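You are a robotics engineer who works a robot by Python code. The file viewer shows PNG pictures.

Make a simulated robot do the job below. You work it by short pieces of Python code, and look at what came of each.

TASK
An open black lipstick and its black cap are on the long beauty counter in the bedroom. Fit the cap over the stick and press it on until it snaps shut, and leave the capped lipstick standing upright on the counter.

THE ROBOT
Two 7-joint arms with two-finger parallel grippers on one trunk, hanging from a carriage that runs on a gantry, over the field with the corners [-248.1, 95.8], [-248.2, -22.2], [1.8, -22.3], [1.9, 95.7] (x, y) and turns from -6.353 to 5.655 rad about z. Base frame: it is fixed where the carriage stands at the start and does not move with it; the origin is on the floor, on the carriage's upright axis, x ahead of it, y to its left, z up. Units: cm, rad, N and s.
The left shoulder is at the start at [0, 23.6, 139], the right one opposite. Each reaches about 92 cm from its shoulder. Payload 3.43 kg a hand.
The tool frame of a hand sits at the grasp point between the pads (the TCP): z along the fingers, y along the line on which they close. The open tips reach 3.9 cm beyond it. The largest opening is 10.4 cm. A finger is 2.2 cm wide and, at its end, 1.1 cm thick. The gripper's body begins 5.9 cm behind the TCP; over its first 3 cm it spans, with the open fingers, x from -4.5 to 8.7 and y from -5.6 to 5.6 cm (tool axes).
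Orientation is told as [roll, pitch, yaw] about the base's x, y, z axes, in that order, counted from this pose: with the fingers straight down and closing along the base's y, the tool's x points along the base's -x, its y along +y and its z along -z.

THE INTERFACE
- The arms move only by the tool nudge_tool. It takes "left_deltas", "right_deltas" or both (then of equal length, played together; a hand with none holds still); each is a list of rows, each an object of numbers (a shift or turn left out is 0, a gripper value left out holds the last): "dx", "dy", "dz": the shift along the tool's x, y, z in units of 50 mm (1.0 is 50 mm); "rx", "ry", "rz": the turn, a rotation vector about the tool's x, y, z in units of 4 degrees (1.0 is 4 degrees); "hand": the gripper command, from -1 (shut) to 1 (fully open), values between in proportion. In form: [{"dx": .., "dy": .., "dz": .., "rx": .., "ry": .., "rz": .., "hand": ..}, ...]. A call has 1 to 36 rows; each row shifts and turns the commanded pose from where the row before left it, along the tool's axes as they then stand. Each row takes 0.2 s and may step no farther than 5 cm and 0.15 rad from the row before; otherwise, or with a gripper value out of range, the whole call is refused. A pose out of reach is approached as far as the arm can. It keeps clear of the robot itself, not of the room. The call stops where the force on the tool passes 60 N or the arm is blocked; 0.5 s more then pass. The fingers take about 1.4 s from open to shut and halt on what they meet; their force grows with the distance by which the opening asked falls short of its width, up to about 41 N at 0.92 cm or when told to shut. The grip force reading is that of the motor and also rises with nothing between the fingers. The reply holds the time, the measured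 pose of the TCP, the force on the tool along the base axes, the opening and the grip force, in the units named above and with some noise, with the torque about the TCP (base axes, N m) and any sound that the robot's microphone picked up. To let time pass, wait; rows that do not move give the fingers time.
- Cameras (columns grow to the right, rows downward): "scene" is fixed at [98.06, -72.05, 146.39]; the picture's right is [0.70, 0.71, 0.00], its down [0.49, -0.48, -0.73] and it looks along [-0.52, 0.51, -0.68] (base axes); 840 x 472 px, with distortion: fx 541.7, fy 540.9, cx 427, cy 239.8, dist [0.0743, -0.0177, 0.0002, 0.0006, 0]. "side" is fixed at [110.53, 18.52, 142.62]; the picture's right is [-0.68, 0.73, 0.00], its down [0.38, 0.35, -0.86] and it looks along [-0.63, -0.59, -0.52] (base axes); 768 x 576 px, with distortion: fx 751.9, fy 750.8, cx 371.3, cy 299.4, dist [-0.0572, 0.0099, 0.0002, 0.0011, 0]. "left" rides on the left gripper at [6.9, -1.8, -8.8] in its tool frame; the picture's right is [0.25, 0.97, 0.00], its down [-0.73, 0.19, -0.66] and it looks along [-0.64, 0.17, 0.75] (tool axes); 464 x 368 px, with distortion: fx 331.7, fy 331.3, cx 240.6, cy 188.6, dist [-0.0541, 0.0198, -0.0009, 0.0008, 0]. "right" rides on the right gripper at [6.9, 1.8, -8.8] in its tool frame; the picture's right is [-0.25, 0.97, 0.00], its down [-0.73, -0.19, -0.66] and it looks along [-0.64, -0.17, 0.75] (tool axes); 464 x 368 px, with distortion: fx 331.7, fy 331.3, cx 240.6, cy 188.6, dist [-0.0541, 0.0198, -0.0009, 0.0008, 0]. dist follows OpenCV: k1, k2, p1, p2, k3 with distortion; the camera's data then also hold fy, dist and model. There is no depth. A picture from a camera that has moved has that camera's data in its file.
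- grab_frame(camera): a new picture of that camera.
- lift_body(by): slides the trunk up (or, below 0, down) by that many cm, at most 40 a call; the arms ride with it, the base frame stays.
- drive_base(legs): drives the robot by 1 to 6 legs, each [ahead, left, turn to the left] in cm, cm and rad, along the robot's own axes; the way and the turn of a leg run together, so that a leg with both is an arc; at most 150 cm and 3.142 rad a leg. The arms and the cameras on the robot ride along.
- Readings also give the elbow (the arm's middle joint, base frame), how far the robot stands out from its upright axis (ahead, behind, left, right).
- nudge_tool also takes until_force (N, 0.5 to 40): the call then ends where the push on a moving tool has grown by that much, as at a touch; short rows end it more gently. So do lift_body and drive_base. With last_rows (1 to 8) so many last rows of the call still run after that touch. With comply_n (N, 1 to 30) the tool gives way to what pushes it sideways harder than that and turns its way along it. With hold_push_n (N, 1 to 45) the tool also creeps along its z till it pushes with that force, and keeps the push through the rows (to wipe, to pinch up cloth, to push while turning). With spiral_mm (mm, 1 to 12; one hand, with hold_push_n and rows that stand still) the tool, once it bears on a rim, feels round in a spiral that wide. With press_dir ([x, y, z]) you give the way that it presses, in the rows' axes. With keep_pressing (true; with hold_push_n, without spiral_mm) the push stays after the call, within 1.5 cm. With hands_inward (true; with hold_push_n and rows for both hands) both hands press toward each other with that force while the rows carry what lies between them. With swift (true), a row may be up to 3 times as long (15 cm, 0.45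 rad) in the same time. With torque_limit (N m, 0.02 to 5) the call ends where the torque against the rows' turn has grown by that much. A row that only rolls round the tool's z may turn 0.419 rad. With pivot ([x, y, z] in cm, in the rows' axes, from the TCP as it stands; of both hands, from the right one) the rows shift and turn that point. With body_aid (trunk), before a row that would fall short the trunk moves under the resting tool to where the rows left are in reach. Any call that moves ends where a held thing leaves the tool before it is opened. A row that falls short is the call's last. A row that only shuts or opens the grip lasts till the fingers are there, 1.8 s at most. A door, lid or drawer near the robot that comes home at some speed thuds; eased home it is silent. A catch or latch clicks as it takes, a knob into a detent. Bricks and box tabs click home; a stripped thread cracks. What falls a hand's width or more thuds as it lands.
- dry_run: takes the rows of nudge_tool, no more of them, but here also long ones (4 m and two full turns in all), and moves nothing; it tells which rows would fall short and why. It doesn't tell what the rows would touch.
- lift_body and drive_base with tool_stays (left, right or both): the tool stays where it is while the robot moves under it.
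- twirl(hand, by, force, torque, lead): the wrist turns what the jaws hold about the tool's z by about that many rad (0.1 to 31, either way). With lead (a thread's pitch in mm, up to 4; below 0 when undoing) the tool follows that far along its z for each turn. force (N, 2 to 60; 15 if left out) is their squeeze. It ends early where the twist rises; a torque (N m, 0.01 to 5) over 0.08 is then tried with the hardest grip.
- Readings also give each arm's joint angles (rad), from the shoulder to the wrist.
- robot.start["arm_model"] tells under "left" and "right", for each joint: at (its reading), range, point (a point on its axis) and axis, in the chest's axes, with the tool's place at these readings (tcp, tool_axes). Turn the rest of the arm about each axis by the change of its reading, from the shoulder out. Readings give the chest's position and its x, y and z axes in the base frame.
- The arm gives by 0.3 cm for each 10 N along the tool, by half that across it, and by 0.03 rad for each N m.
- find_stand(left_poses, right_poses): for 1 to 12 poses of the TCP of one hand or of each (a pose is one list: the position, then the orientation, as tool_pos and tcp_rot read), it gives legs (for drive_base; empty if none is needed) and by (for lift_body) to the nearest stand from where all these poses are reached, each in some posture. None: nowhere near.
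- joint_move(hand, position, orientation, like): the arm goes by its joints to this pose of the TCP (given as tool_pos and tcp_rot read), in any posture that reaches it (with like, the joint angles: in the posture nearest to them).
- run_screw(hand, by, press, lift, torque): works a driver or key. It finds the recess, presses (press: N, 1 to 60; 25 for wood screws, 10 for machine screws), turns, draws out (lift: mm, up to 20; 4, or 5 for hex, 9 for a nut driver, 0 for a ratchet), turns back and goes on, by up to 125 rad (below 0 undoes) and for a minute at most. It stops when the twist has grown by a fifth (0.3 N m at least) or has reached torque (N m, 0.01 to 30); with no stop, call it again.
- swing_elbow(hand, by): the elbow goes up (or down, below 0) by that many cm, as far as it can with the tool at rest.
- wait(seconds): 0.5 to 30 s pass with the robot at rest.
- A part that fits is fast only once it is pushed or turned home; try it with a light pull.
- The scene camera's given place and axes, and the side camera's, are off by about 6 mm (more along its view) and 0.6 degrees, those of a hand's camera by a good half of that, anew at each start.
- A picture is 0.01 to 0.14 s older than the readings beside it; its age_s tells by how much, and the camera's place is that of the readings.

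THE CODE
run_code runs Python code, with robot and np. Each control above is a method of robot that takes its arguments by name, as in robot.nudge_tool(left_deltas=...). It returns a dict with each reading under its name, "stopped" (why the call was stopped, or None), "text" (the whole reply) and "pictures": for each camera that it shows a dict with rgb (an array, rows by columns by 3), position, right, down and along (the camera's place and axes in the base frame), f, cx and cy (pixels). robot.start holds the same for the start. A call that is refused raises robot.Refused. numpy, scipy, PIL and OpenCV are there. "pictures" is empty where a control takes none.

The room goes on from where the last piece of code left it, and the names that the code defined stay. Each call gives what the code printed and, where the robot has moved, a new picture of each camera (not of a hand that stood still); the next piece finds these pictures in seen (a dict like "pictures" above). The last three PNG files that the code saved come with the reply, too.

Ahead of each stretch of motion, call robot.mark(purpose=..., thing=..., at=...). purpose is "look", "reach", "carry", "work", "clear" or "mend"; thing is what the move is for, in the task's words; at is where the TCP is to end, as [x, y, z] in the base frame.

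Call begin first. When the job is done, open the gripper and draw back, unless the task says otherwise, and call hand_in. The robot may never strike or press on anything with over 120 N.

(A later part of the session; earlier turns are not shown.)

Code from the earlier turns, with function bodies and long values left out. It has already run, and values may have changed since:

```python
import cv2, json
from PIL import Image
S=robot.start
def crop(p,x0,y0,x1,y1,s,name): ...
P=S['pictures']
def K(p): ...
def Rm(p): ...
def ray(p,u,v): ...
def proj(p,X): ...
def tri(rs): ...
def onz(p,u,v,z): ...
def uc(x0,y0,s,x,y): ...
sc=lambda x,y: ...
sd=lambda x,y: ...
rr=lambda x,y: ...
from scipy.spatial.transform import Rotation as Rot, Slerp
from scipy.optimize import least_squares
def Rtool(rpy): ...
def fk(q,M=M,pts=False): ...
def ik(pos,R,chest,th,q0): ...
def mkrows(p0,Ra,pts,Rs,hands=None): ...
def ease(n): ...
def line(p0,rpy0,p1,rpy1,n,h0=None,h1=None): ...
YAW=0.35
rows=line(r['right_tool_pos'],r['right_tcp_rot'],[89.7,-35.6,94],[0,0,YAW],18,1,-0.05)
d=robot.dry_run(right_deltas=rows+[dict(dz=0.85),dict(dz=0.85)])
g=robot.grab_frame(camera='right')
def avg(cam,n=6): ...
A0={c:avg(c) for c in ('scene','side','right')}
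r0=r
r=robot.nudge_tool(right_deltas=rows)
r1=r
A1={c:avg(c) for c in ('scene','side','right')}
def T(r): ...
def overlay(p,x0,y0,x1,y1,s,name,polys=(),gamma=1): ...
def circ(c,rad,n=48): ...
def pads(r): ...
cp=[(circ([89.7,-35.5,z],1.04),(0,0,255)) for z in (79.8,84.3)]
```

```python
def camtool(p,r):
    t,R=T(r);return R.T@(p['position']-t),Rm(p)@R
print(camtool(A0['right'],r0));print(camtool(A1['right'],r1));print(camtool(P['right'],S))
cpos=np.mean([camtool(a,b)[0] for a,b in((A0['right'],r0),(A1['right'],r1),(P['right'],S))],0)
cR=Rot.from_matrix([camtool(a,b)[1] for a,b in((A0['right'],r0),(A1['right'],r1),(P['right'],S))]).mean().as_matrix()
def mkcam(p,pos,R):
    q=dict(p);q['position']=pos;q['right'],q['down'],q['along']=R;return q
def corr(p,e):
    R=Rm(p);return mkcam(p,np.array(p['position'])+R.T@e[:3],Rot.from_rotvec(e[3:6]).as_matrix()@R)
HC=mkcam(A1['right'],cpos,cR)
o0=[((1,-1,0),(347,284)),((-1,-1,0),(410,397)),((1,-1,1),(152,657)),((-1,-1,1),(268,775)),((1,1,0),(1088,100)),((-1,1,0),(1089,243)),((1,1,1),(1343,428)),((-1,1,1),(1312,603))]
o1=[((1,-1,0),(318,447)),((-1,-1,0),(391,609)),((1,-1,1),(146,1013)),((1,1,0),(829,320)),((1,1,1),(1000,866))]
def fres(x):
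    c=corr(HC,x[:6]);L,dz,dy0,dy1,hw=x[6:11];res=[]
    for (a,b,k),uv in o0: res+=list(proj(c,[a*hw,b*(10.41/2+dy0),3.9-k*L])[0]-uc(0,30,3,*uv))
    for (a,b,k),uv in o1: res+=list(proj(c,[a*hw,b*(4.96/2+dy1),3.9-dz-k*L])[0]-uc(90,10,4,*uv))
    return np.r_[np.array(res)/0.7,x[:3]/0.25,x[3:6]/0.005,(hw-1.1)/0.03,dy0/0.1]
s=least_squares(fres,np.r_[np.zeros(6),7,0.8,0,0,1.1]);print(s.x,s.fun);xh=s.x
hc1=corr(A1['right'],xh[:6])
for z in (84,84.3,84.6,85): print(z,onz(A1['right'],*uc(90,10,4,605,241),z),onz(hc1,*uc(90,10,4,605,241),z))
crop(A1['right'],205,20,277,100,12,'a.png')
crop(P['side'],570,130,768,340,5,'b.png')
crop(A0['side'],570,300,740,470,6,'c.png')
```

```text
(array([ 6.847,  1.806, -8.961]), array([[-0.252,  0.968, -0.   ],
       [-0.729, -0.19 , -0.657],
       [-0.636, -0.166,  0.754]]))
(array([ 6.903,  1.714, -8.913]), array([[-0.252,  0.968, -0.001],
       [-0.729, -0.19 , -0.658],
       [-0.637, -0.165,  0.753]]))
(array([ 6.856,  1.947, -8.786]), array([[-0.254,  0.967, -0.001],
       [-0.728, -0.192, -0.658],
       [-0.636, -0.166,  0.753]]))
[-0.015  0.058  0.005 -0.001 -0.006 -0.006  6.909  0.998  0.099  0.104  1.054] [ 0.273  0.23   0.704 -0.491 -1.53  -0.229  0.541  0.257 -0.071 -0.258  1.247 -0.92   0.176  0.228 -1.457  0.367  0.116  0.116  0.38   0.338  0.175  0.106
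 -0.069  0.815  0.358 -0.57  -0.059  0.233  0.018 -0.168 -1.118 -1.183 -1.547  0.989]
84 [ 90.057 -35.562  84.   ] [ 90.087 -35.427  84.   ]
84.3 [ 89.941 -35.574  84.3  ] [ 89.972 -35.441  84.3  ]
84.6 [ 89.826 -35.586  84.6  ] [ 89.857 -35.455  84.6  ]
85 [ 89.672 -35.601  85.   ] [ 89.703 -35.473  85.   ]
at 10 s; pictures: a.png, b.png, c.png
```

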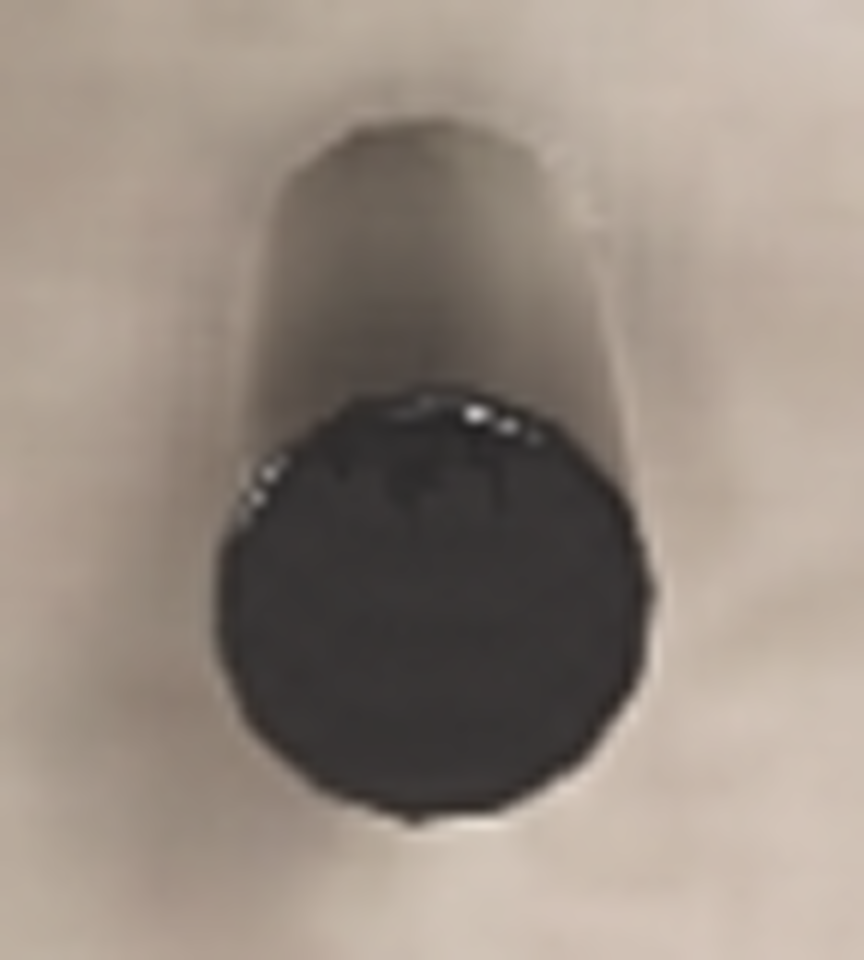

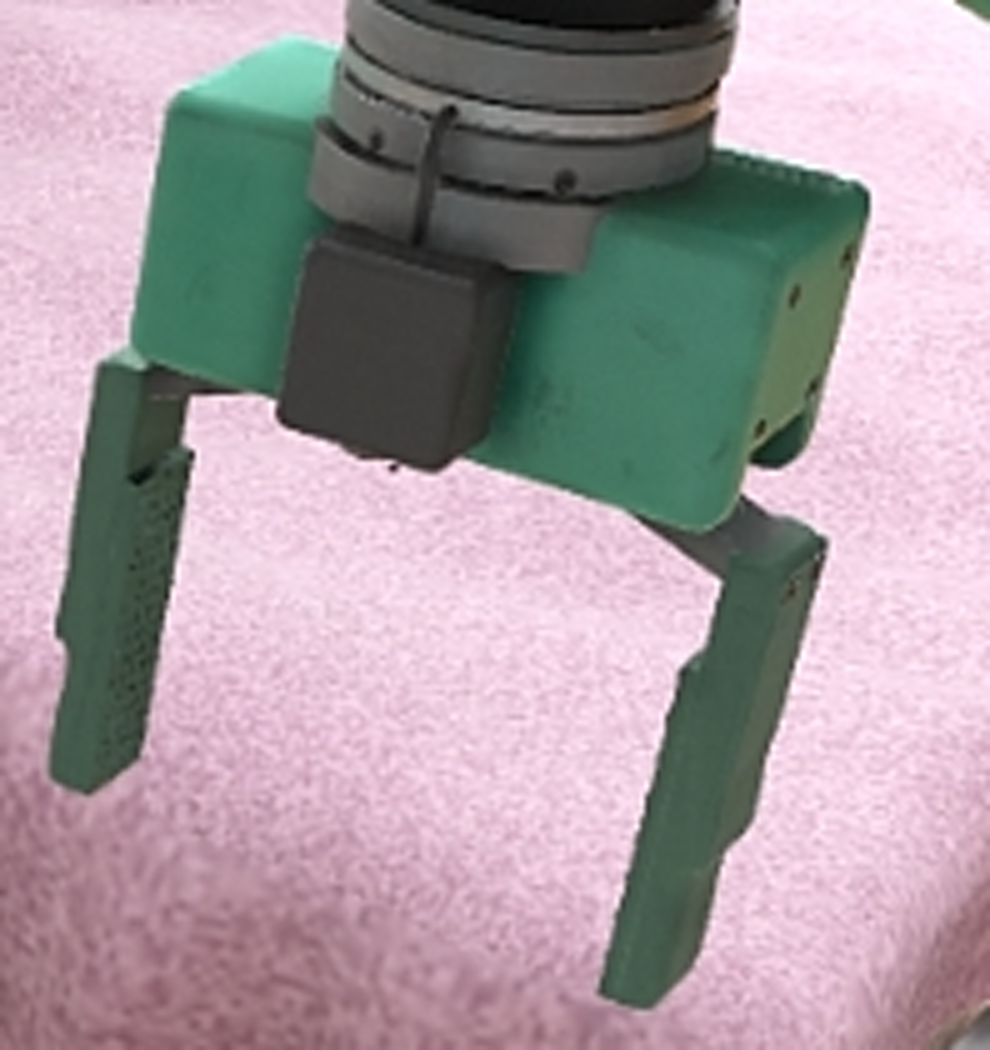

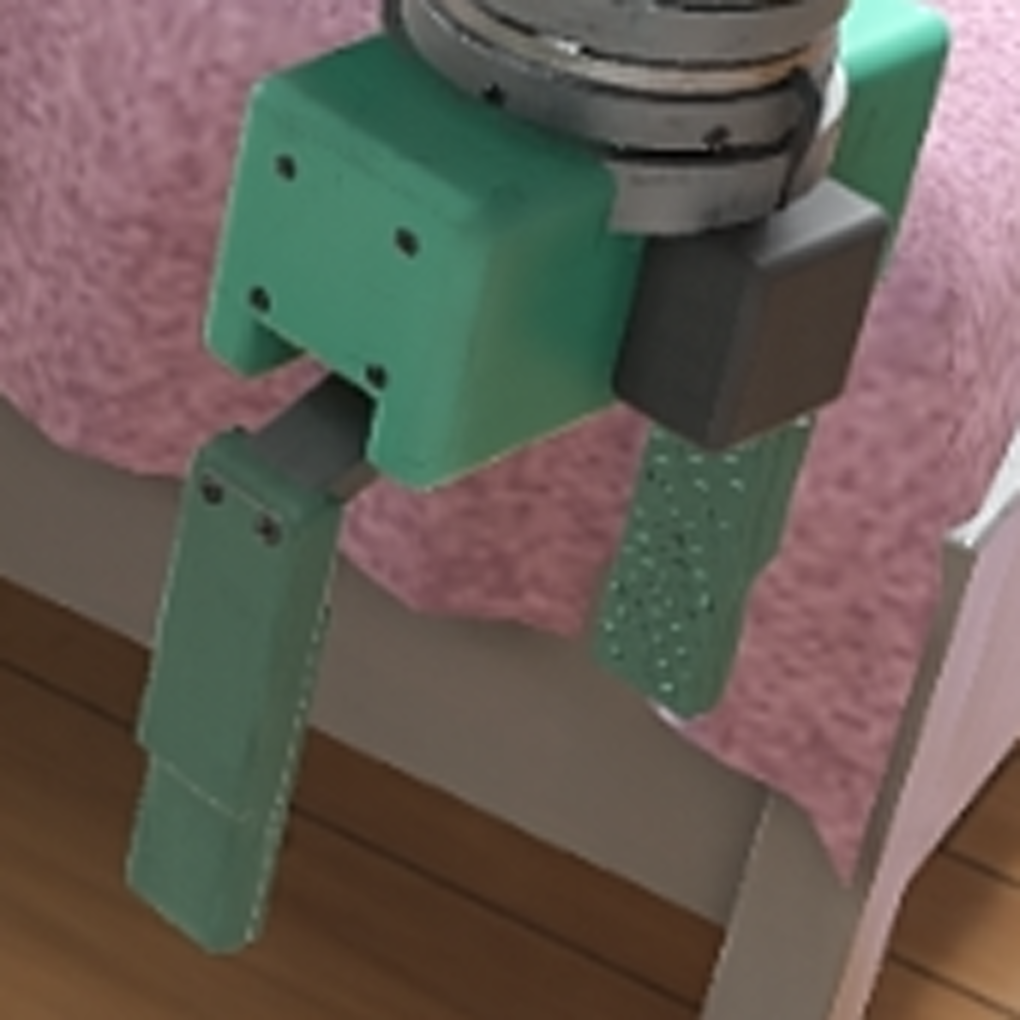

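```python
from scipy.ndimage import map_coordinates, gaussian_filter1d
from scipy.spatial import ConvexHull
def tipz(w): return 3.9-(10.41-w)/2*0.365
def hull(p,c,rad,z0,z1):
    uv=proj(p,np.r_[circ([c[0],c[1],z0],rad,90),circ([c[0],c[1],z1],rad,90)])
    return uv[ConvexHull(uv).vertices]
def sdist(H,pts):
    eq=ConvexHull(H).equations
    return (pts@eq[:,:2].T+eq[:,2]).max(1)
def edges(p,H,step=1.0,rng=2.5,mincon=12,img=None):
    g=p['rgbf'].mean(2) if img is None else img
    Hc=np.r_[H,H[:1]];sg=np.r_[0,np.cumsum(np.linalg.norm(np.diff(Hc,axis=0),axis=1))]
    f=lambda t:np.array([np.interp(t%sg[-1],sg,Hc[:,0]),np.interp(t%sg[-1],sg,Hc[:,1])])
    out=[];cen=H.mean(0)
    for t in np.arange(0,sg[-1],step):
        q=f(t);d=f(t+.7)-f(t-.7);n=np.array([d[1],-d[0]]);n/=np.linalg.norm(n)
        if n@(q-cen)<0:n=-n
        ts=np.arange(-rng-1,rng+1.01,.1);xy=q+ts[:,None]*n
        v=map_coordinates(g,[xy[:,1],xy[:,0]],order=1,mode='nearest')
        dv=gaussian_filter1d(v,5,order=1)*10
        k=np.argmax(dv[10:-10])+10
        if dv[k]>mincon and 10<k<len(ts)-11: out.append(xy[k])
    return np.array(out)
cap0=np.array([89.65,-35.43]);lip0=np.array([83.59,-38.36])
E={}
for c in('scene','side'):
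    E[c,'cap']=edges(A0[c],hull(A0[c],cap0,1.04,79.67,84.14),rng=3,mincon=25)
    E[c,'lip']=edges(A0[c],hull(A0[c],lip0,1.04,79.67,82.38),rng=3,mincon=25)
    H=hull(A0[c],lip0,0.9,82.38,86)
    E[c,'lip']=E[c,'lip'][sdist(H,E[c,'lip'])>1]
E['h']=edges(A1['right'],hull(A1['right'],[89.94,-35.574],1.04,84.29,84.3),mincon=15)
print({k:len(v) for k,v in E.items()})
t1,Rt1=T(r1);t1=(t1+A1['right']['position']-Rt1@cpos)/2
fs=[((1,-1),(398,321)),((-1,-1),(298,420)),((-1,1),(598,535))]
def ba(x):
    cs={'scene':corr(A0['scene'],x[0:6]),'side':corr(A0['side'],x[6:12])};h=corr(A1['right'],x[12:18])
    cap=x[23:25];lip=x[25:27];z0,hc,hb,rc,rb=x[27:32];res=[]
    for c in cs:
        res+=list(sdist(hull(cs[c],cap,rc,z0,z0+hc),E[c,'cap'])/0.6)
        res+=list(sdist(hull(cs[c],lip,rb,z0,z0+hb),E[c,'lip'])/0.6)
    res+=list(sdist(hull(h,cap,rc,z0+hc-0.05,z0+hc),E['h'])/0.6)
    for (a,b),uv in fs: res+=list((proj(cs['side'],t1+Rt1@[a*1.05,b*(2.48+.1),2.9])[0]-uc(40,420,7,*uv))/0.7)
    hs=corr(P['right'],x[12:18])
    res+=list((proj(hs,[*cap,z0])[0]-uc(280,240,10,435,360))/1.5)+list((proj(hs,[*lip,z0])[0]-uc(280,240,10,268,215))/1.5)
    return np.r_[res,fres(x[12:23]),x[0:3]/[.35,.35,.6],x[3:6]/.006,x[6:9]/[.35,.35,.6],x[9:12]/.006]
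s=least_squares(ba,np.r_[np.zeros(12),xh,cap0,lip0,79.7,4.5,2.7,1.04,1.04],loss='soft_l1',x_scale='jac')
xb=s.x;print(xb[:18]);print('cap',xb[23:25],'lip',xb[25:27],'z0,hc,hb,rc,rb',xb[27:],'diff',xb[25:27]-xb[23:25])
C=np.linalg.inv(s.jac.T@s.jac);print(np.sqrt(np.diag(C))[23:], np.sqrt(np.mean(s.fun**2)))
cap=xb[23:25];lip=xb[25:27];z0,hc,hb,rc,rb=xb[27:32]
pl=[(circ([*cap,z],rc),(0,0,255)) for z in (z0,z0+hc)]+[(circ([*lip,z],rb),(0,0,255)) for z in (z0,z0+hb)]+[(circ([*lip,z],0.72),(0,255,0)) for z in (z0+hb,z0+hb+2.1)]
overlay(corr(A0['scene'],xb[:6]),510,392,630,472,9,'a.png',pl)
overlay(corr(A0['side'],xb[6:12]),90,456,210,576,8,'b.png',pl)
print(tri([ray(corr(A0['scene'],xb[:6]),*uc(510,392,9,309,185)),ray(corr(A0['side'],xb[6:12]),*uc(90,456,8,520,90))]), t1)
```

```text
{('scene', 'cap'): 82, ('scene', 'lip'): 40, ('side', 'cap'): 119, ('side', 'lip'): 63, 'h': 101}
[ 0.055 -0.123 -0.064 -0.    -0.002  0.002 -0.013  0.083 -0.2   -0.002  0.004 -0.003 -0.043 -0.005  0.332 -0.002 -0.008 -0.005]
cap [ 89.934 -35.44 ] lip [ 83.903 -38.377] z0,hc,hb,rc,rb [80.083  4.534  2.789  0.997  0.986] diff [-6.031 -2.936]
[0.033 0.018 0.048 0.042 0.089 0.041 0.14  0.007 0.01 ] 0.49091444988198957
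(array([ 83.859, -38.359,  86.946]), [0.02, 0.02]) [ 89.842 -35.596  93.943]
at 10 s; pictures: a.png, b.png
```

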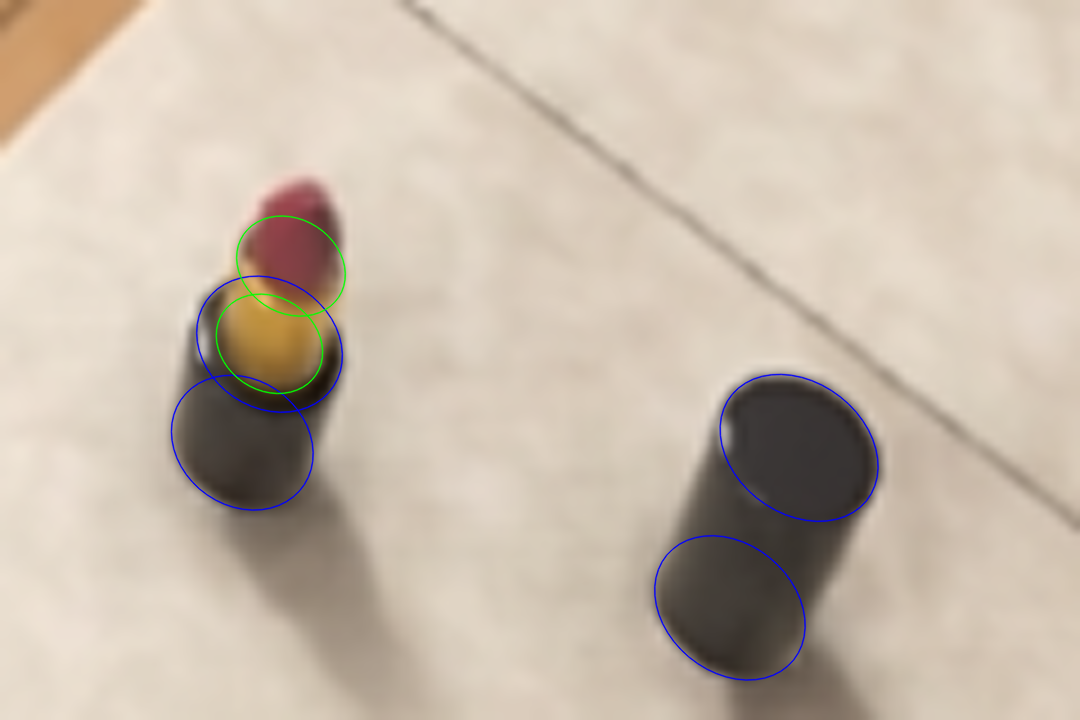

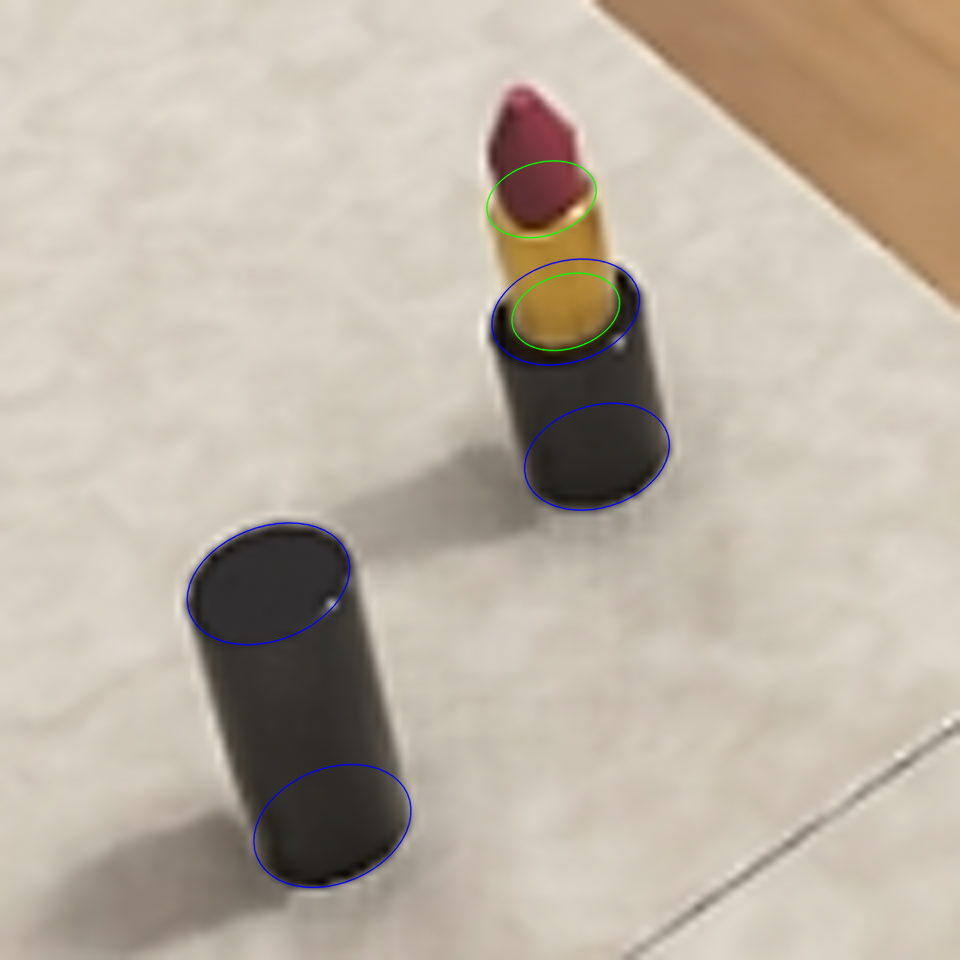

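```python
RT=Rtool([0,0,YAW])
def shift(d,n,h0=None,h1=None,lin=False):
    s=np.arange(1,n+1)/n if lin else ease(n)
    return mkrows(np.zeros(3),RT,[np.array(d,float)*k for k in s],[RT]*n,None if h0 is None else h0+(h1-h0)*s)
def show(r):
    print('\n'.join(l for l in r['text'].split('\n') if not l.startswith(('left','chest axes','stands','trunk','robot x'))),'\nstopped:',r['stopped'])
goal=np.array([cap[0],cap[1],84.15])
robot.mark(purpose='reach',thing='black cap',at=goal.tolist())
r=robot.nudge_tool(right_deltas=shift(goal-t1,8,-0.05,-0.35));show(r);r2=r
A2={c:avg(c,4) for c in ('scene','side','right')}
print(A2['right']['position']-T(r2)[1]@cpos)
def pads(r):
    p,R=T(r);w=r['right_grip_width'];z=tipz(w);w=w/2+.1
    return [(p+np.array([[1.05,s*w,z],[-1.05,s*w,z],[-1.05,s*w,z-6.9],[1.05,s*w,z-6.9]])@R.T,(255,0,0)) for s in(-1,1)]
overlay(corr(A2['right'],xb[12:18]),120,70,370,320,4,'a.png',pl+pads(r2))
overlay(corr(A2['side'],xb[6:12]),70,446,200,576,8,'b.png',pl+pads(r2))
```

```text
clock: 12.4
right_tool_pos: [89.84, -35.41, 84.27]
right_tcp_rot: [0.001, 0.006, 0.351]
right_wrist_force: [0.0, 0.2, -0.1]
right_moment: [0.03, 0.0, -0.01]
right_grip_width: 3.45
right_finger_force: 0.0
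right_joint angles: [1.391, 0.859, 0.302, 0.463, 2.482, 1.993, 2.03]
right_elbow: [52.2, -31.27, 107.16]
right joints allow a turn about the tool's z of: [0.873, -5.061]
chest position: [1.29, -21.87, 121.02] 
stopped: None
[ 89.923 -35.359  84.11 ]
at 12 s; pictures: scene, right, side, a.png, b.png
```

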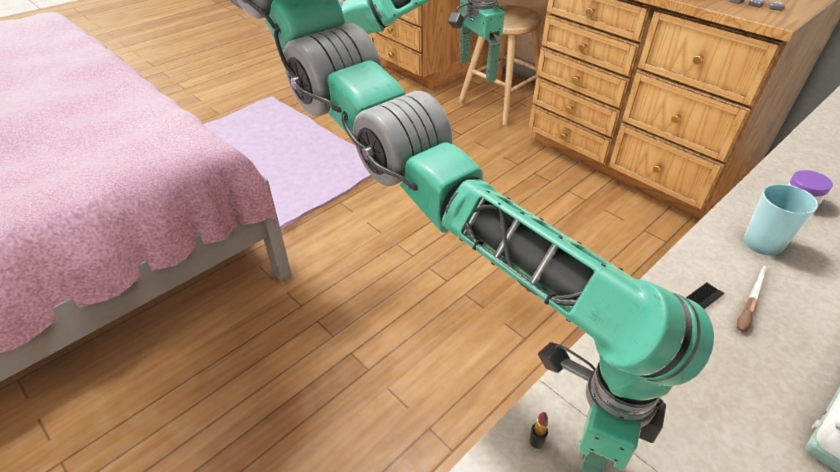

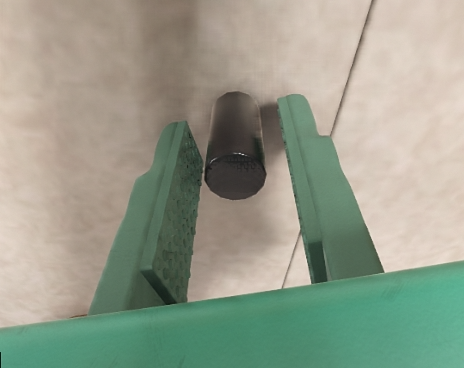

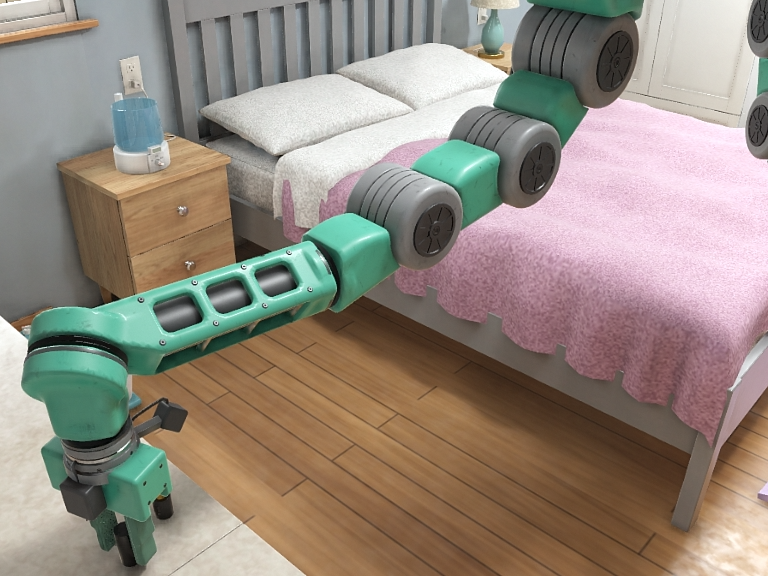

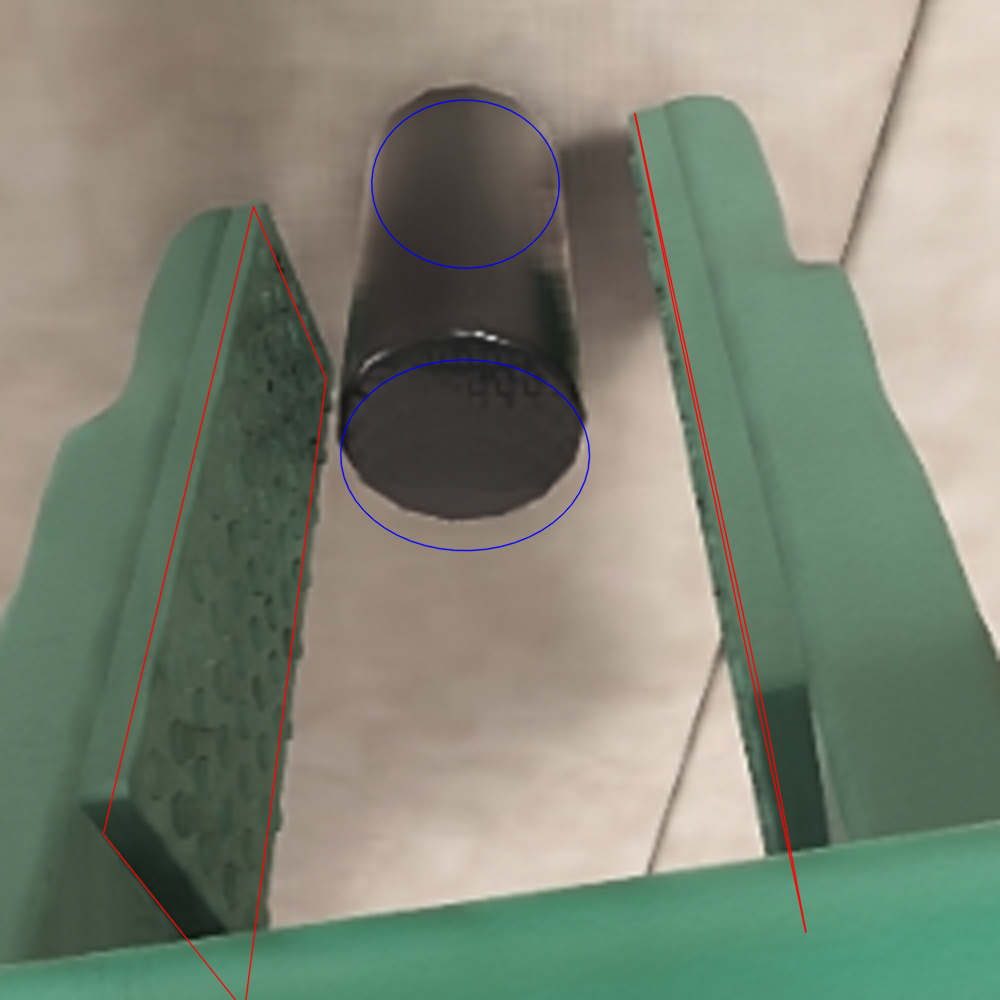

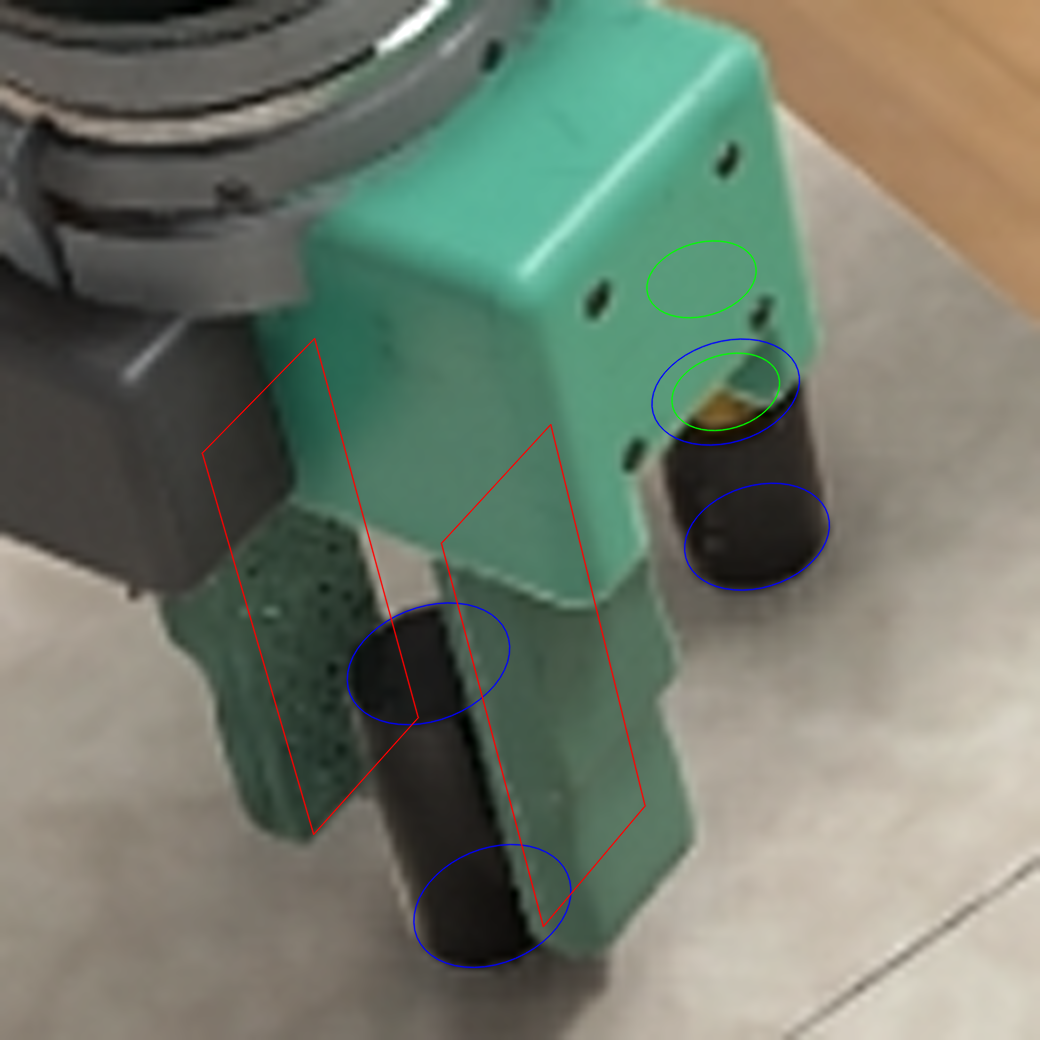

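```python
E['h2']=edges(A2['right'],hull(corr(A2['right'],xb[12:18]),cap+[-0.1,-0.06],1.0,z0+hc-0.35,z0+hc-0.3),mincon=15)
E['h2']=E['h2'][E['h2'][:,1]>176]
print(len(E['h2']))
o2=[((1,-1,0),(264,203)),((-1,-1,0),(333,370)),((1,-1,1),(130,792)),((1,1,0),(629,115)),((1,1,1),(756,693))]
fs2=[((-1,-1),(310,843)),((-1,1),(537,942))]
def pose(A,r):
    t,R=T(r);Rc=Rm(A['right']).T@cR
    R=Rot.from_matrix([R,Rc]).mean().as_matrix()
    return (t+A['right']['position']-R@cpos)/2,R
def wcam(t,R,e):
    c=corr(HC,e);return mkcam(c,t+R@c['position'],Rm(c)@R.T)
p1=pose(A1,r1);p2=pose(A2,r2)
def pp(p,e): return p[0]+e[:3],Rot.from_rotvec(e[3:6]).as_matrix()@p[1]
def ba2(x):
    cs={'scene':corr(A0['scene'],x[0:6]),'side':corr(A0['side'],x[6:12])}
    ta,Ra=pp(p1,x[32:38]);tb,Rb=pp(p2,x[38:44])
    h=wcam(ta,Ra,x[12:18]);h2=wcam(tb,Rb,x[12:18])
    cap=x[23:25];lip=x[25:27];z0,hc,hb,rc,rb=x[27:32];res=[]
    L,dz,dy0,dy1,hw=x[18:23]
    for c in cs:
        res+=list(sdist(hull(cs[c],cap,rc,z0,z0+hc),E[c,'cap'])/1)
        res+=list(sdist(hull(cs[c],lip,rb,z0,z0+hb),E[c,'lip'])/1)
    res+=list(sdist(hull(h,cap,rc+x[44],z0+hc-0.05,z0+hc),E['h'])/1.5)
    res+=list(sdist(hull(h2,cap,rc+x[44],z0+hc-0.05,z0+hc),E['h2'])/1.5)
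    res+=list(sdist(hull(h,cap,rc+x[44],z0,z0+hc),np.array([uc(205,20,12,420,118)]))/0.5)
    res+=list(sdist(hull(h2,cap,rc+x[44],z0,z0+hc),np.array([uc(120,70,4,462,84)]))/0.5)
    for (a,b),uv in fs: res+=list((proj(cs['side'],ta+Ra@[a*hw,b*(2.48+dy1),3.9-dz])[0]-uc(40,420,7,*uv))/0.7)
    z2=3.9-dz*(10.41-3.38)/(10.41-4.96)
    for (a,b),uv in fs2: res+=list((proj(cs['side'],tb+Rb@[a*hw,b*(1.69+dy1),z2])[0]-uc(70,446,8,*uv))/0.7)
    for (a,b,k),uv in o2: res+=list((proj(corr(HC,x[12:18]),[a*hw,b*(1.69+dy1),z2-k*L])[0]-uc(120,70,4,*uv))/0.8)
    hs=corr(P['right'],x[12:18])
    res+=list((proj(hs,[*cap,z0])[0]-uc(280,240,10,435,360))/1.5)+list((proj(hs,[*lip,z0])[0]-uc(280,240,10,268,215))/1.5)
    sg=np.array([.05]*3+[.0012]*3)
    return np.r_[res,fres(x[12:23]),x[0:3]/[.35,.35,.6],x[3:6]/.006,x[6:9]/[.35,.35,.6],x[9:12]/.006,x[32:38]/sg,x[38:44]/sg,x[44]/0.03]
s=least_squares(ba2,np.r_[xb,np.zeros(13)],x_scale='jac')
xc=s.x;print(xc[:23]);print('cap',xc[23:25],'lip',xc[25:27],'z0,hc,hb,rc,rb',xc[27:32],'diff',xc[25:27]-xc[23:25]);print(xc[32:])
C=np.linalg.inv(s.jac.T@s.jac);print(np.sqrt(np.diag(C))[23:32], np.sqrt(np.mean(s.fun**2)))
cap=xc[23:25];lip=xc[25:27];z0,hc,hb,rc,rb=xc[27:32]
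tb,Rb=pp(p2,xc[38:44]);print(tb,'cap in tool',Rb.T@(np.r_[cap,z0]-tb),Rb.T@(np.r_[cap,z0+hc]-tb))
pl=[(circ([*cap,z],rc),(0,0,255)) for z in (z0,z0+hc)]
overlay(wcam(tb,Rb,xc[12:18]),120,70,370,320,4,'a.png',pl)
```

```text
84
[ 0.025 -0.092 -0.004 -0.    -0.001  0.002 -0.082 -0.05  -0.131 -0.001  0.003 -0.    -0.028  0.121 -0.116 -0.003 -0.007 -0.005  6.984  1.011  0.138  0.135
  1.059]
cap [ 89.845 -35.463] lip [ 83.816 -38.407] z0,hc,hb,rc,rb [80.025  4.548  2.801  0.993  0.985] diff [-6.03  -2.944]
[-0.032 -0.057 -0.    -0.     0.    -0.     0.036  0.047  0.005  0.    -0.    -0.     0.03 ]
[0.042 0.037 0.054 0.056 0.065 0.042 0.223 0.009 0.014] 0.3217385912660645
[ 89.916 -35.339  84.193] cap in tool [ 0.083 -0.099  4.169] [ 0.111 -0.092 -0.379]
at 12 s; pictures: a.png
```

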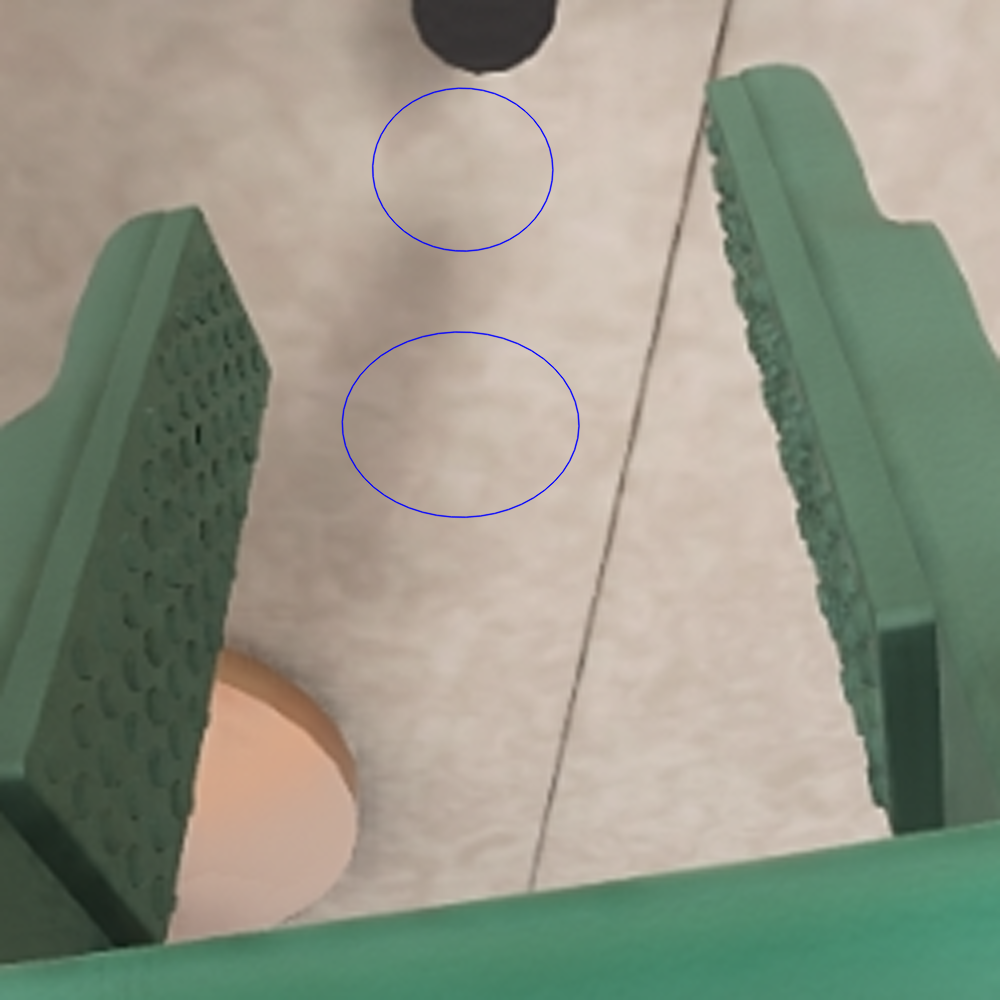

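```python
robot.mark(purpose='reach',thing='black cap',at=[float(cap[0]),float(cap[1]),84.2])
r=robot.nudge_tool(right_deltas=[dict(dx=0.016,dy=-0.018,hand=-0.5),dict(hand=-0.75),dict()]);show(r);r3=r
A3={c:avg(c,4) for c in ('scene','side','right')}
p3=pose(A3,r3);print(p3[0])
def wc(A,p):
    c=wcam(p[0],p[1],xc[12:18]);c['rgb']=A['right']['rgb'];c['rgbf']=A['right']['rgbf'];return c
overlay(wc(A3,p3),120,70,370,320,4,'a.png',pl)
overlay(corr(A3['side'],xc[6:12]),70,446,200,576,8,'b.png',pl)
```

```text
clock: 14.3
right_tool_pos: [89.73, -35.52, 84.14]
right_tcp_rot: [0.002, 0.0, 0.351]
right_wrist_force: [-0.4, -0.8, 0.1]
right_mean force: [0.04, 0.16, 0.01]
right_moment: [-0.02, -0.01, 0.04]
right_grip_width: 2.05
right_finger_force: 24.2
right_joint angles: [1.395, 0.848, 0.309, 0.471, 2.485, 1.995, 2.025]
right_elbow: [52.23, -31.69, 107.16]
right joints allow a turn about the tool's z of: [0.873, -5.061]
chest position: [1.29, -21.87, 121.02] 
stopped: None
[ 89.73  -35.503  84.206]
at 14 s; pictures: scene, right, side, a.png, b.png
```

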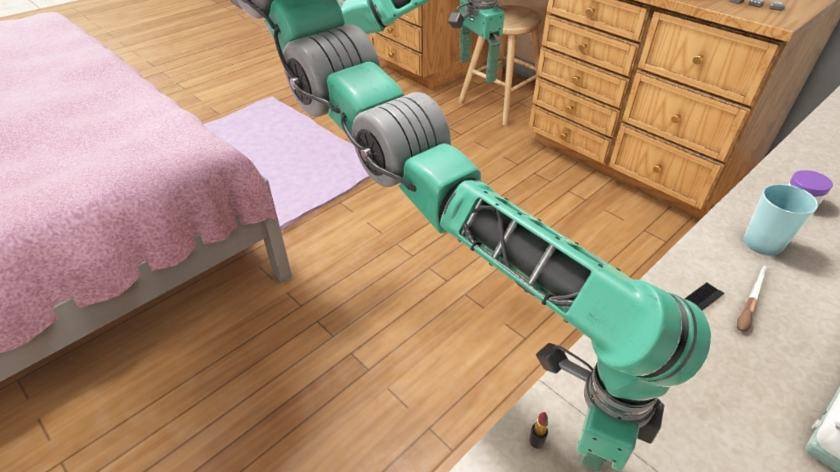

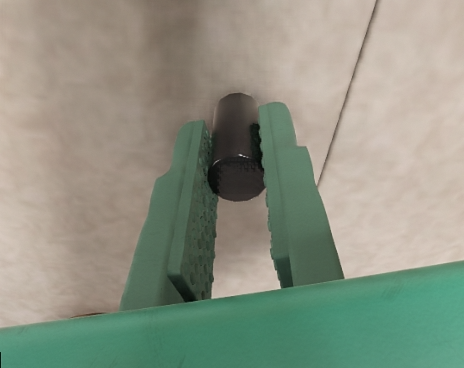

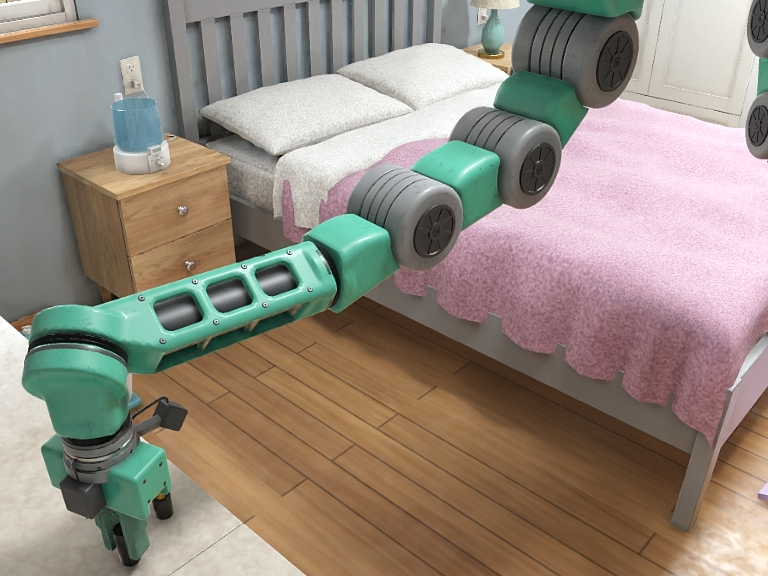

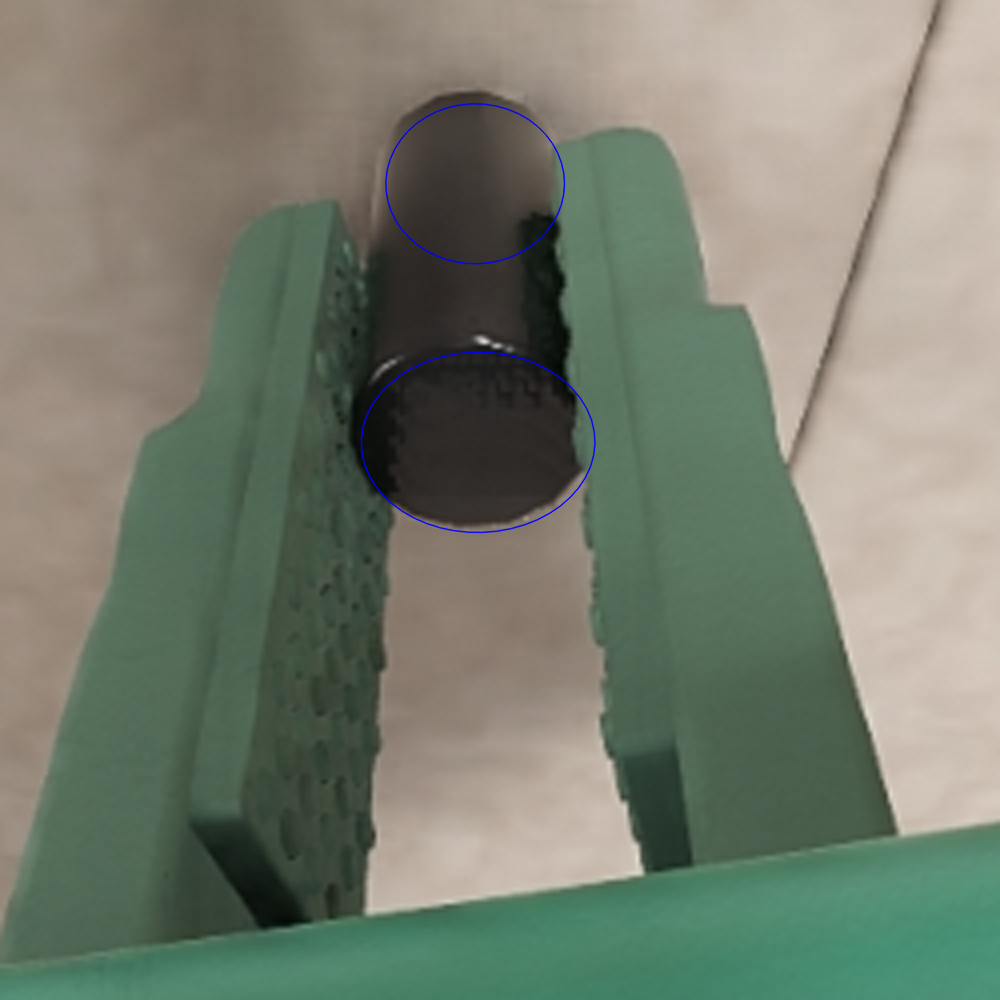

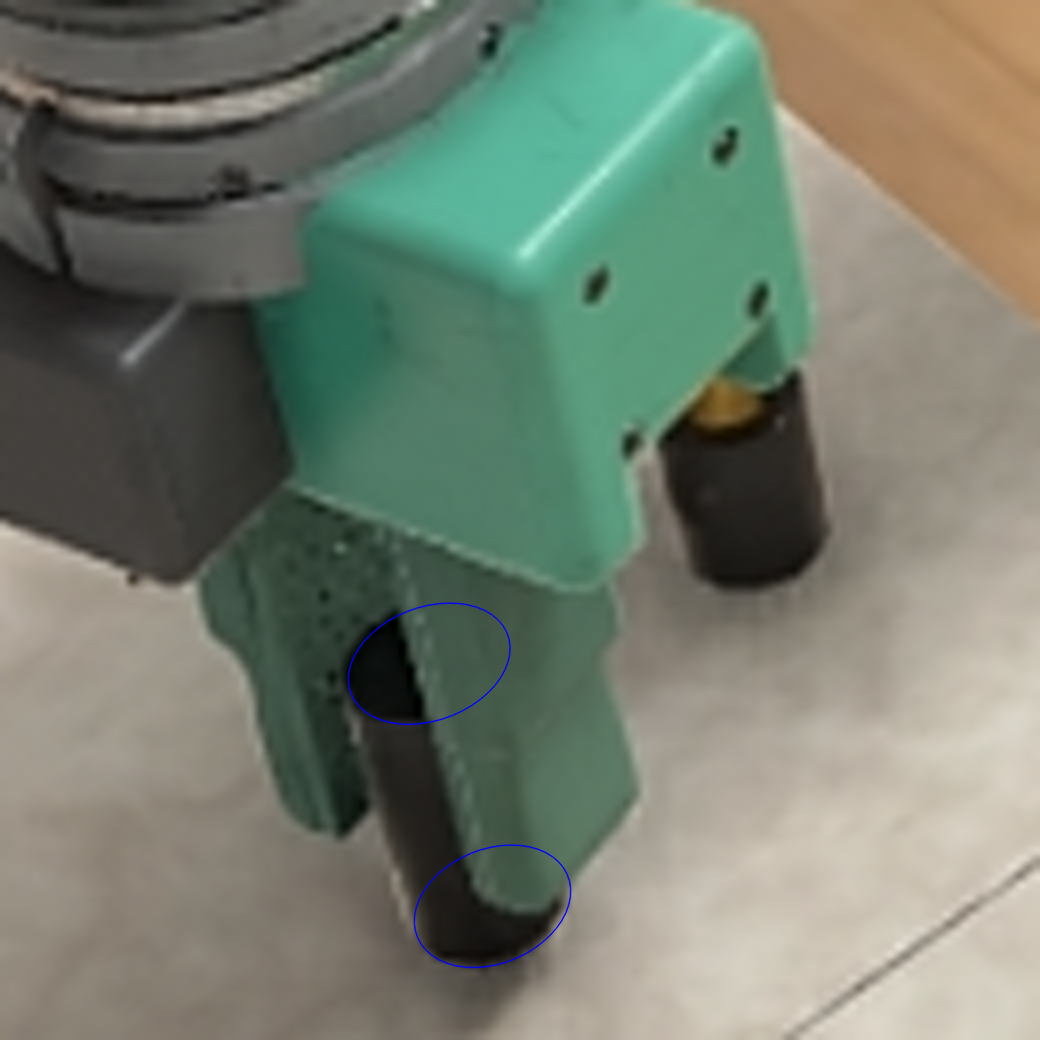

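```python
D=np.r_[lip-cap,0]
B=[np.zeros(3),np.array([0,0,9.]),0.3*D+[0,0,9.5],D+[0,0,8.0]]
n=14;t=ease(n)[:,None]
pts=(1-t)**3*B[0]+3*t*(1-t)**2*B[1]+3*t*t*(1-t)*B[2]+t**3*B[3]
robot.mark(purpose='carry',thing='black cap',at=(p3[0]+B[3]).tolist())
r=robot.nudge_tool(right_deltas=mkrows(np.zeros(3),RT,pts,[RT]*n));show(r);r4=r
A4={c:avg(c,5) for c in ('scene','side','right')}
p4=pose(A4,r4);print(p4[0],p4[0]-p3[0])
lp=[(circ([*lip,z],1.0),(0,0,255)) for z in (z0,z0+2.75)]+[(circ([*lip,z],0.72),(0,255,0)) for z in (z0+4.85,)]
ideal=[(circ([*lip,z],1.0),(255,0,0)) for z in (z0+8,z0+8+hc)]
overlay(wc(A4,p4),160,10,320,210,5,'a.png',lp+ideal)
overlay(corr(A4['side'],xc[6:12]),100,400,200,530,8,'b.png',lp+ideal)
overlay(corr(A4['scene'],xc[0:6]),500,360,600,460,8,'c.png',lp+ideal)
```

```text
clock: 17.5
right_tool_pos: [83.83, -38.51, 92.35]
right_tcp_rot: [0.002, 0.0, 0.351]
right_wrist_force: [-0.4, -0.1, -0.6]
right_moment: [0.0, 0.0, 0.0]
right_grip_width: 2.05
right_finger_force: 24.7
right_joint angles: [1.454, 0.459, 0.813, 0.614, 2.22, 2.417, 1.702]
right_elbow: [47.19, -32.31, 105.51]
right joints allow a turn about the tool's z of: [1.396, -4.887]
chest position: [1.25, -21.84, 121.33] 
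stopped: None
[ 83.882 -38.42   92.296] [-5.848 -2.917  8.09 ]
at 17 s; pictures: scene, right, side, a.png, b.png, c.png
```

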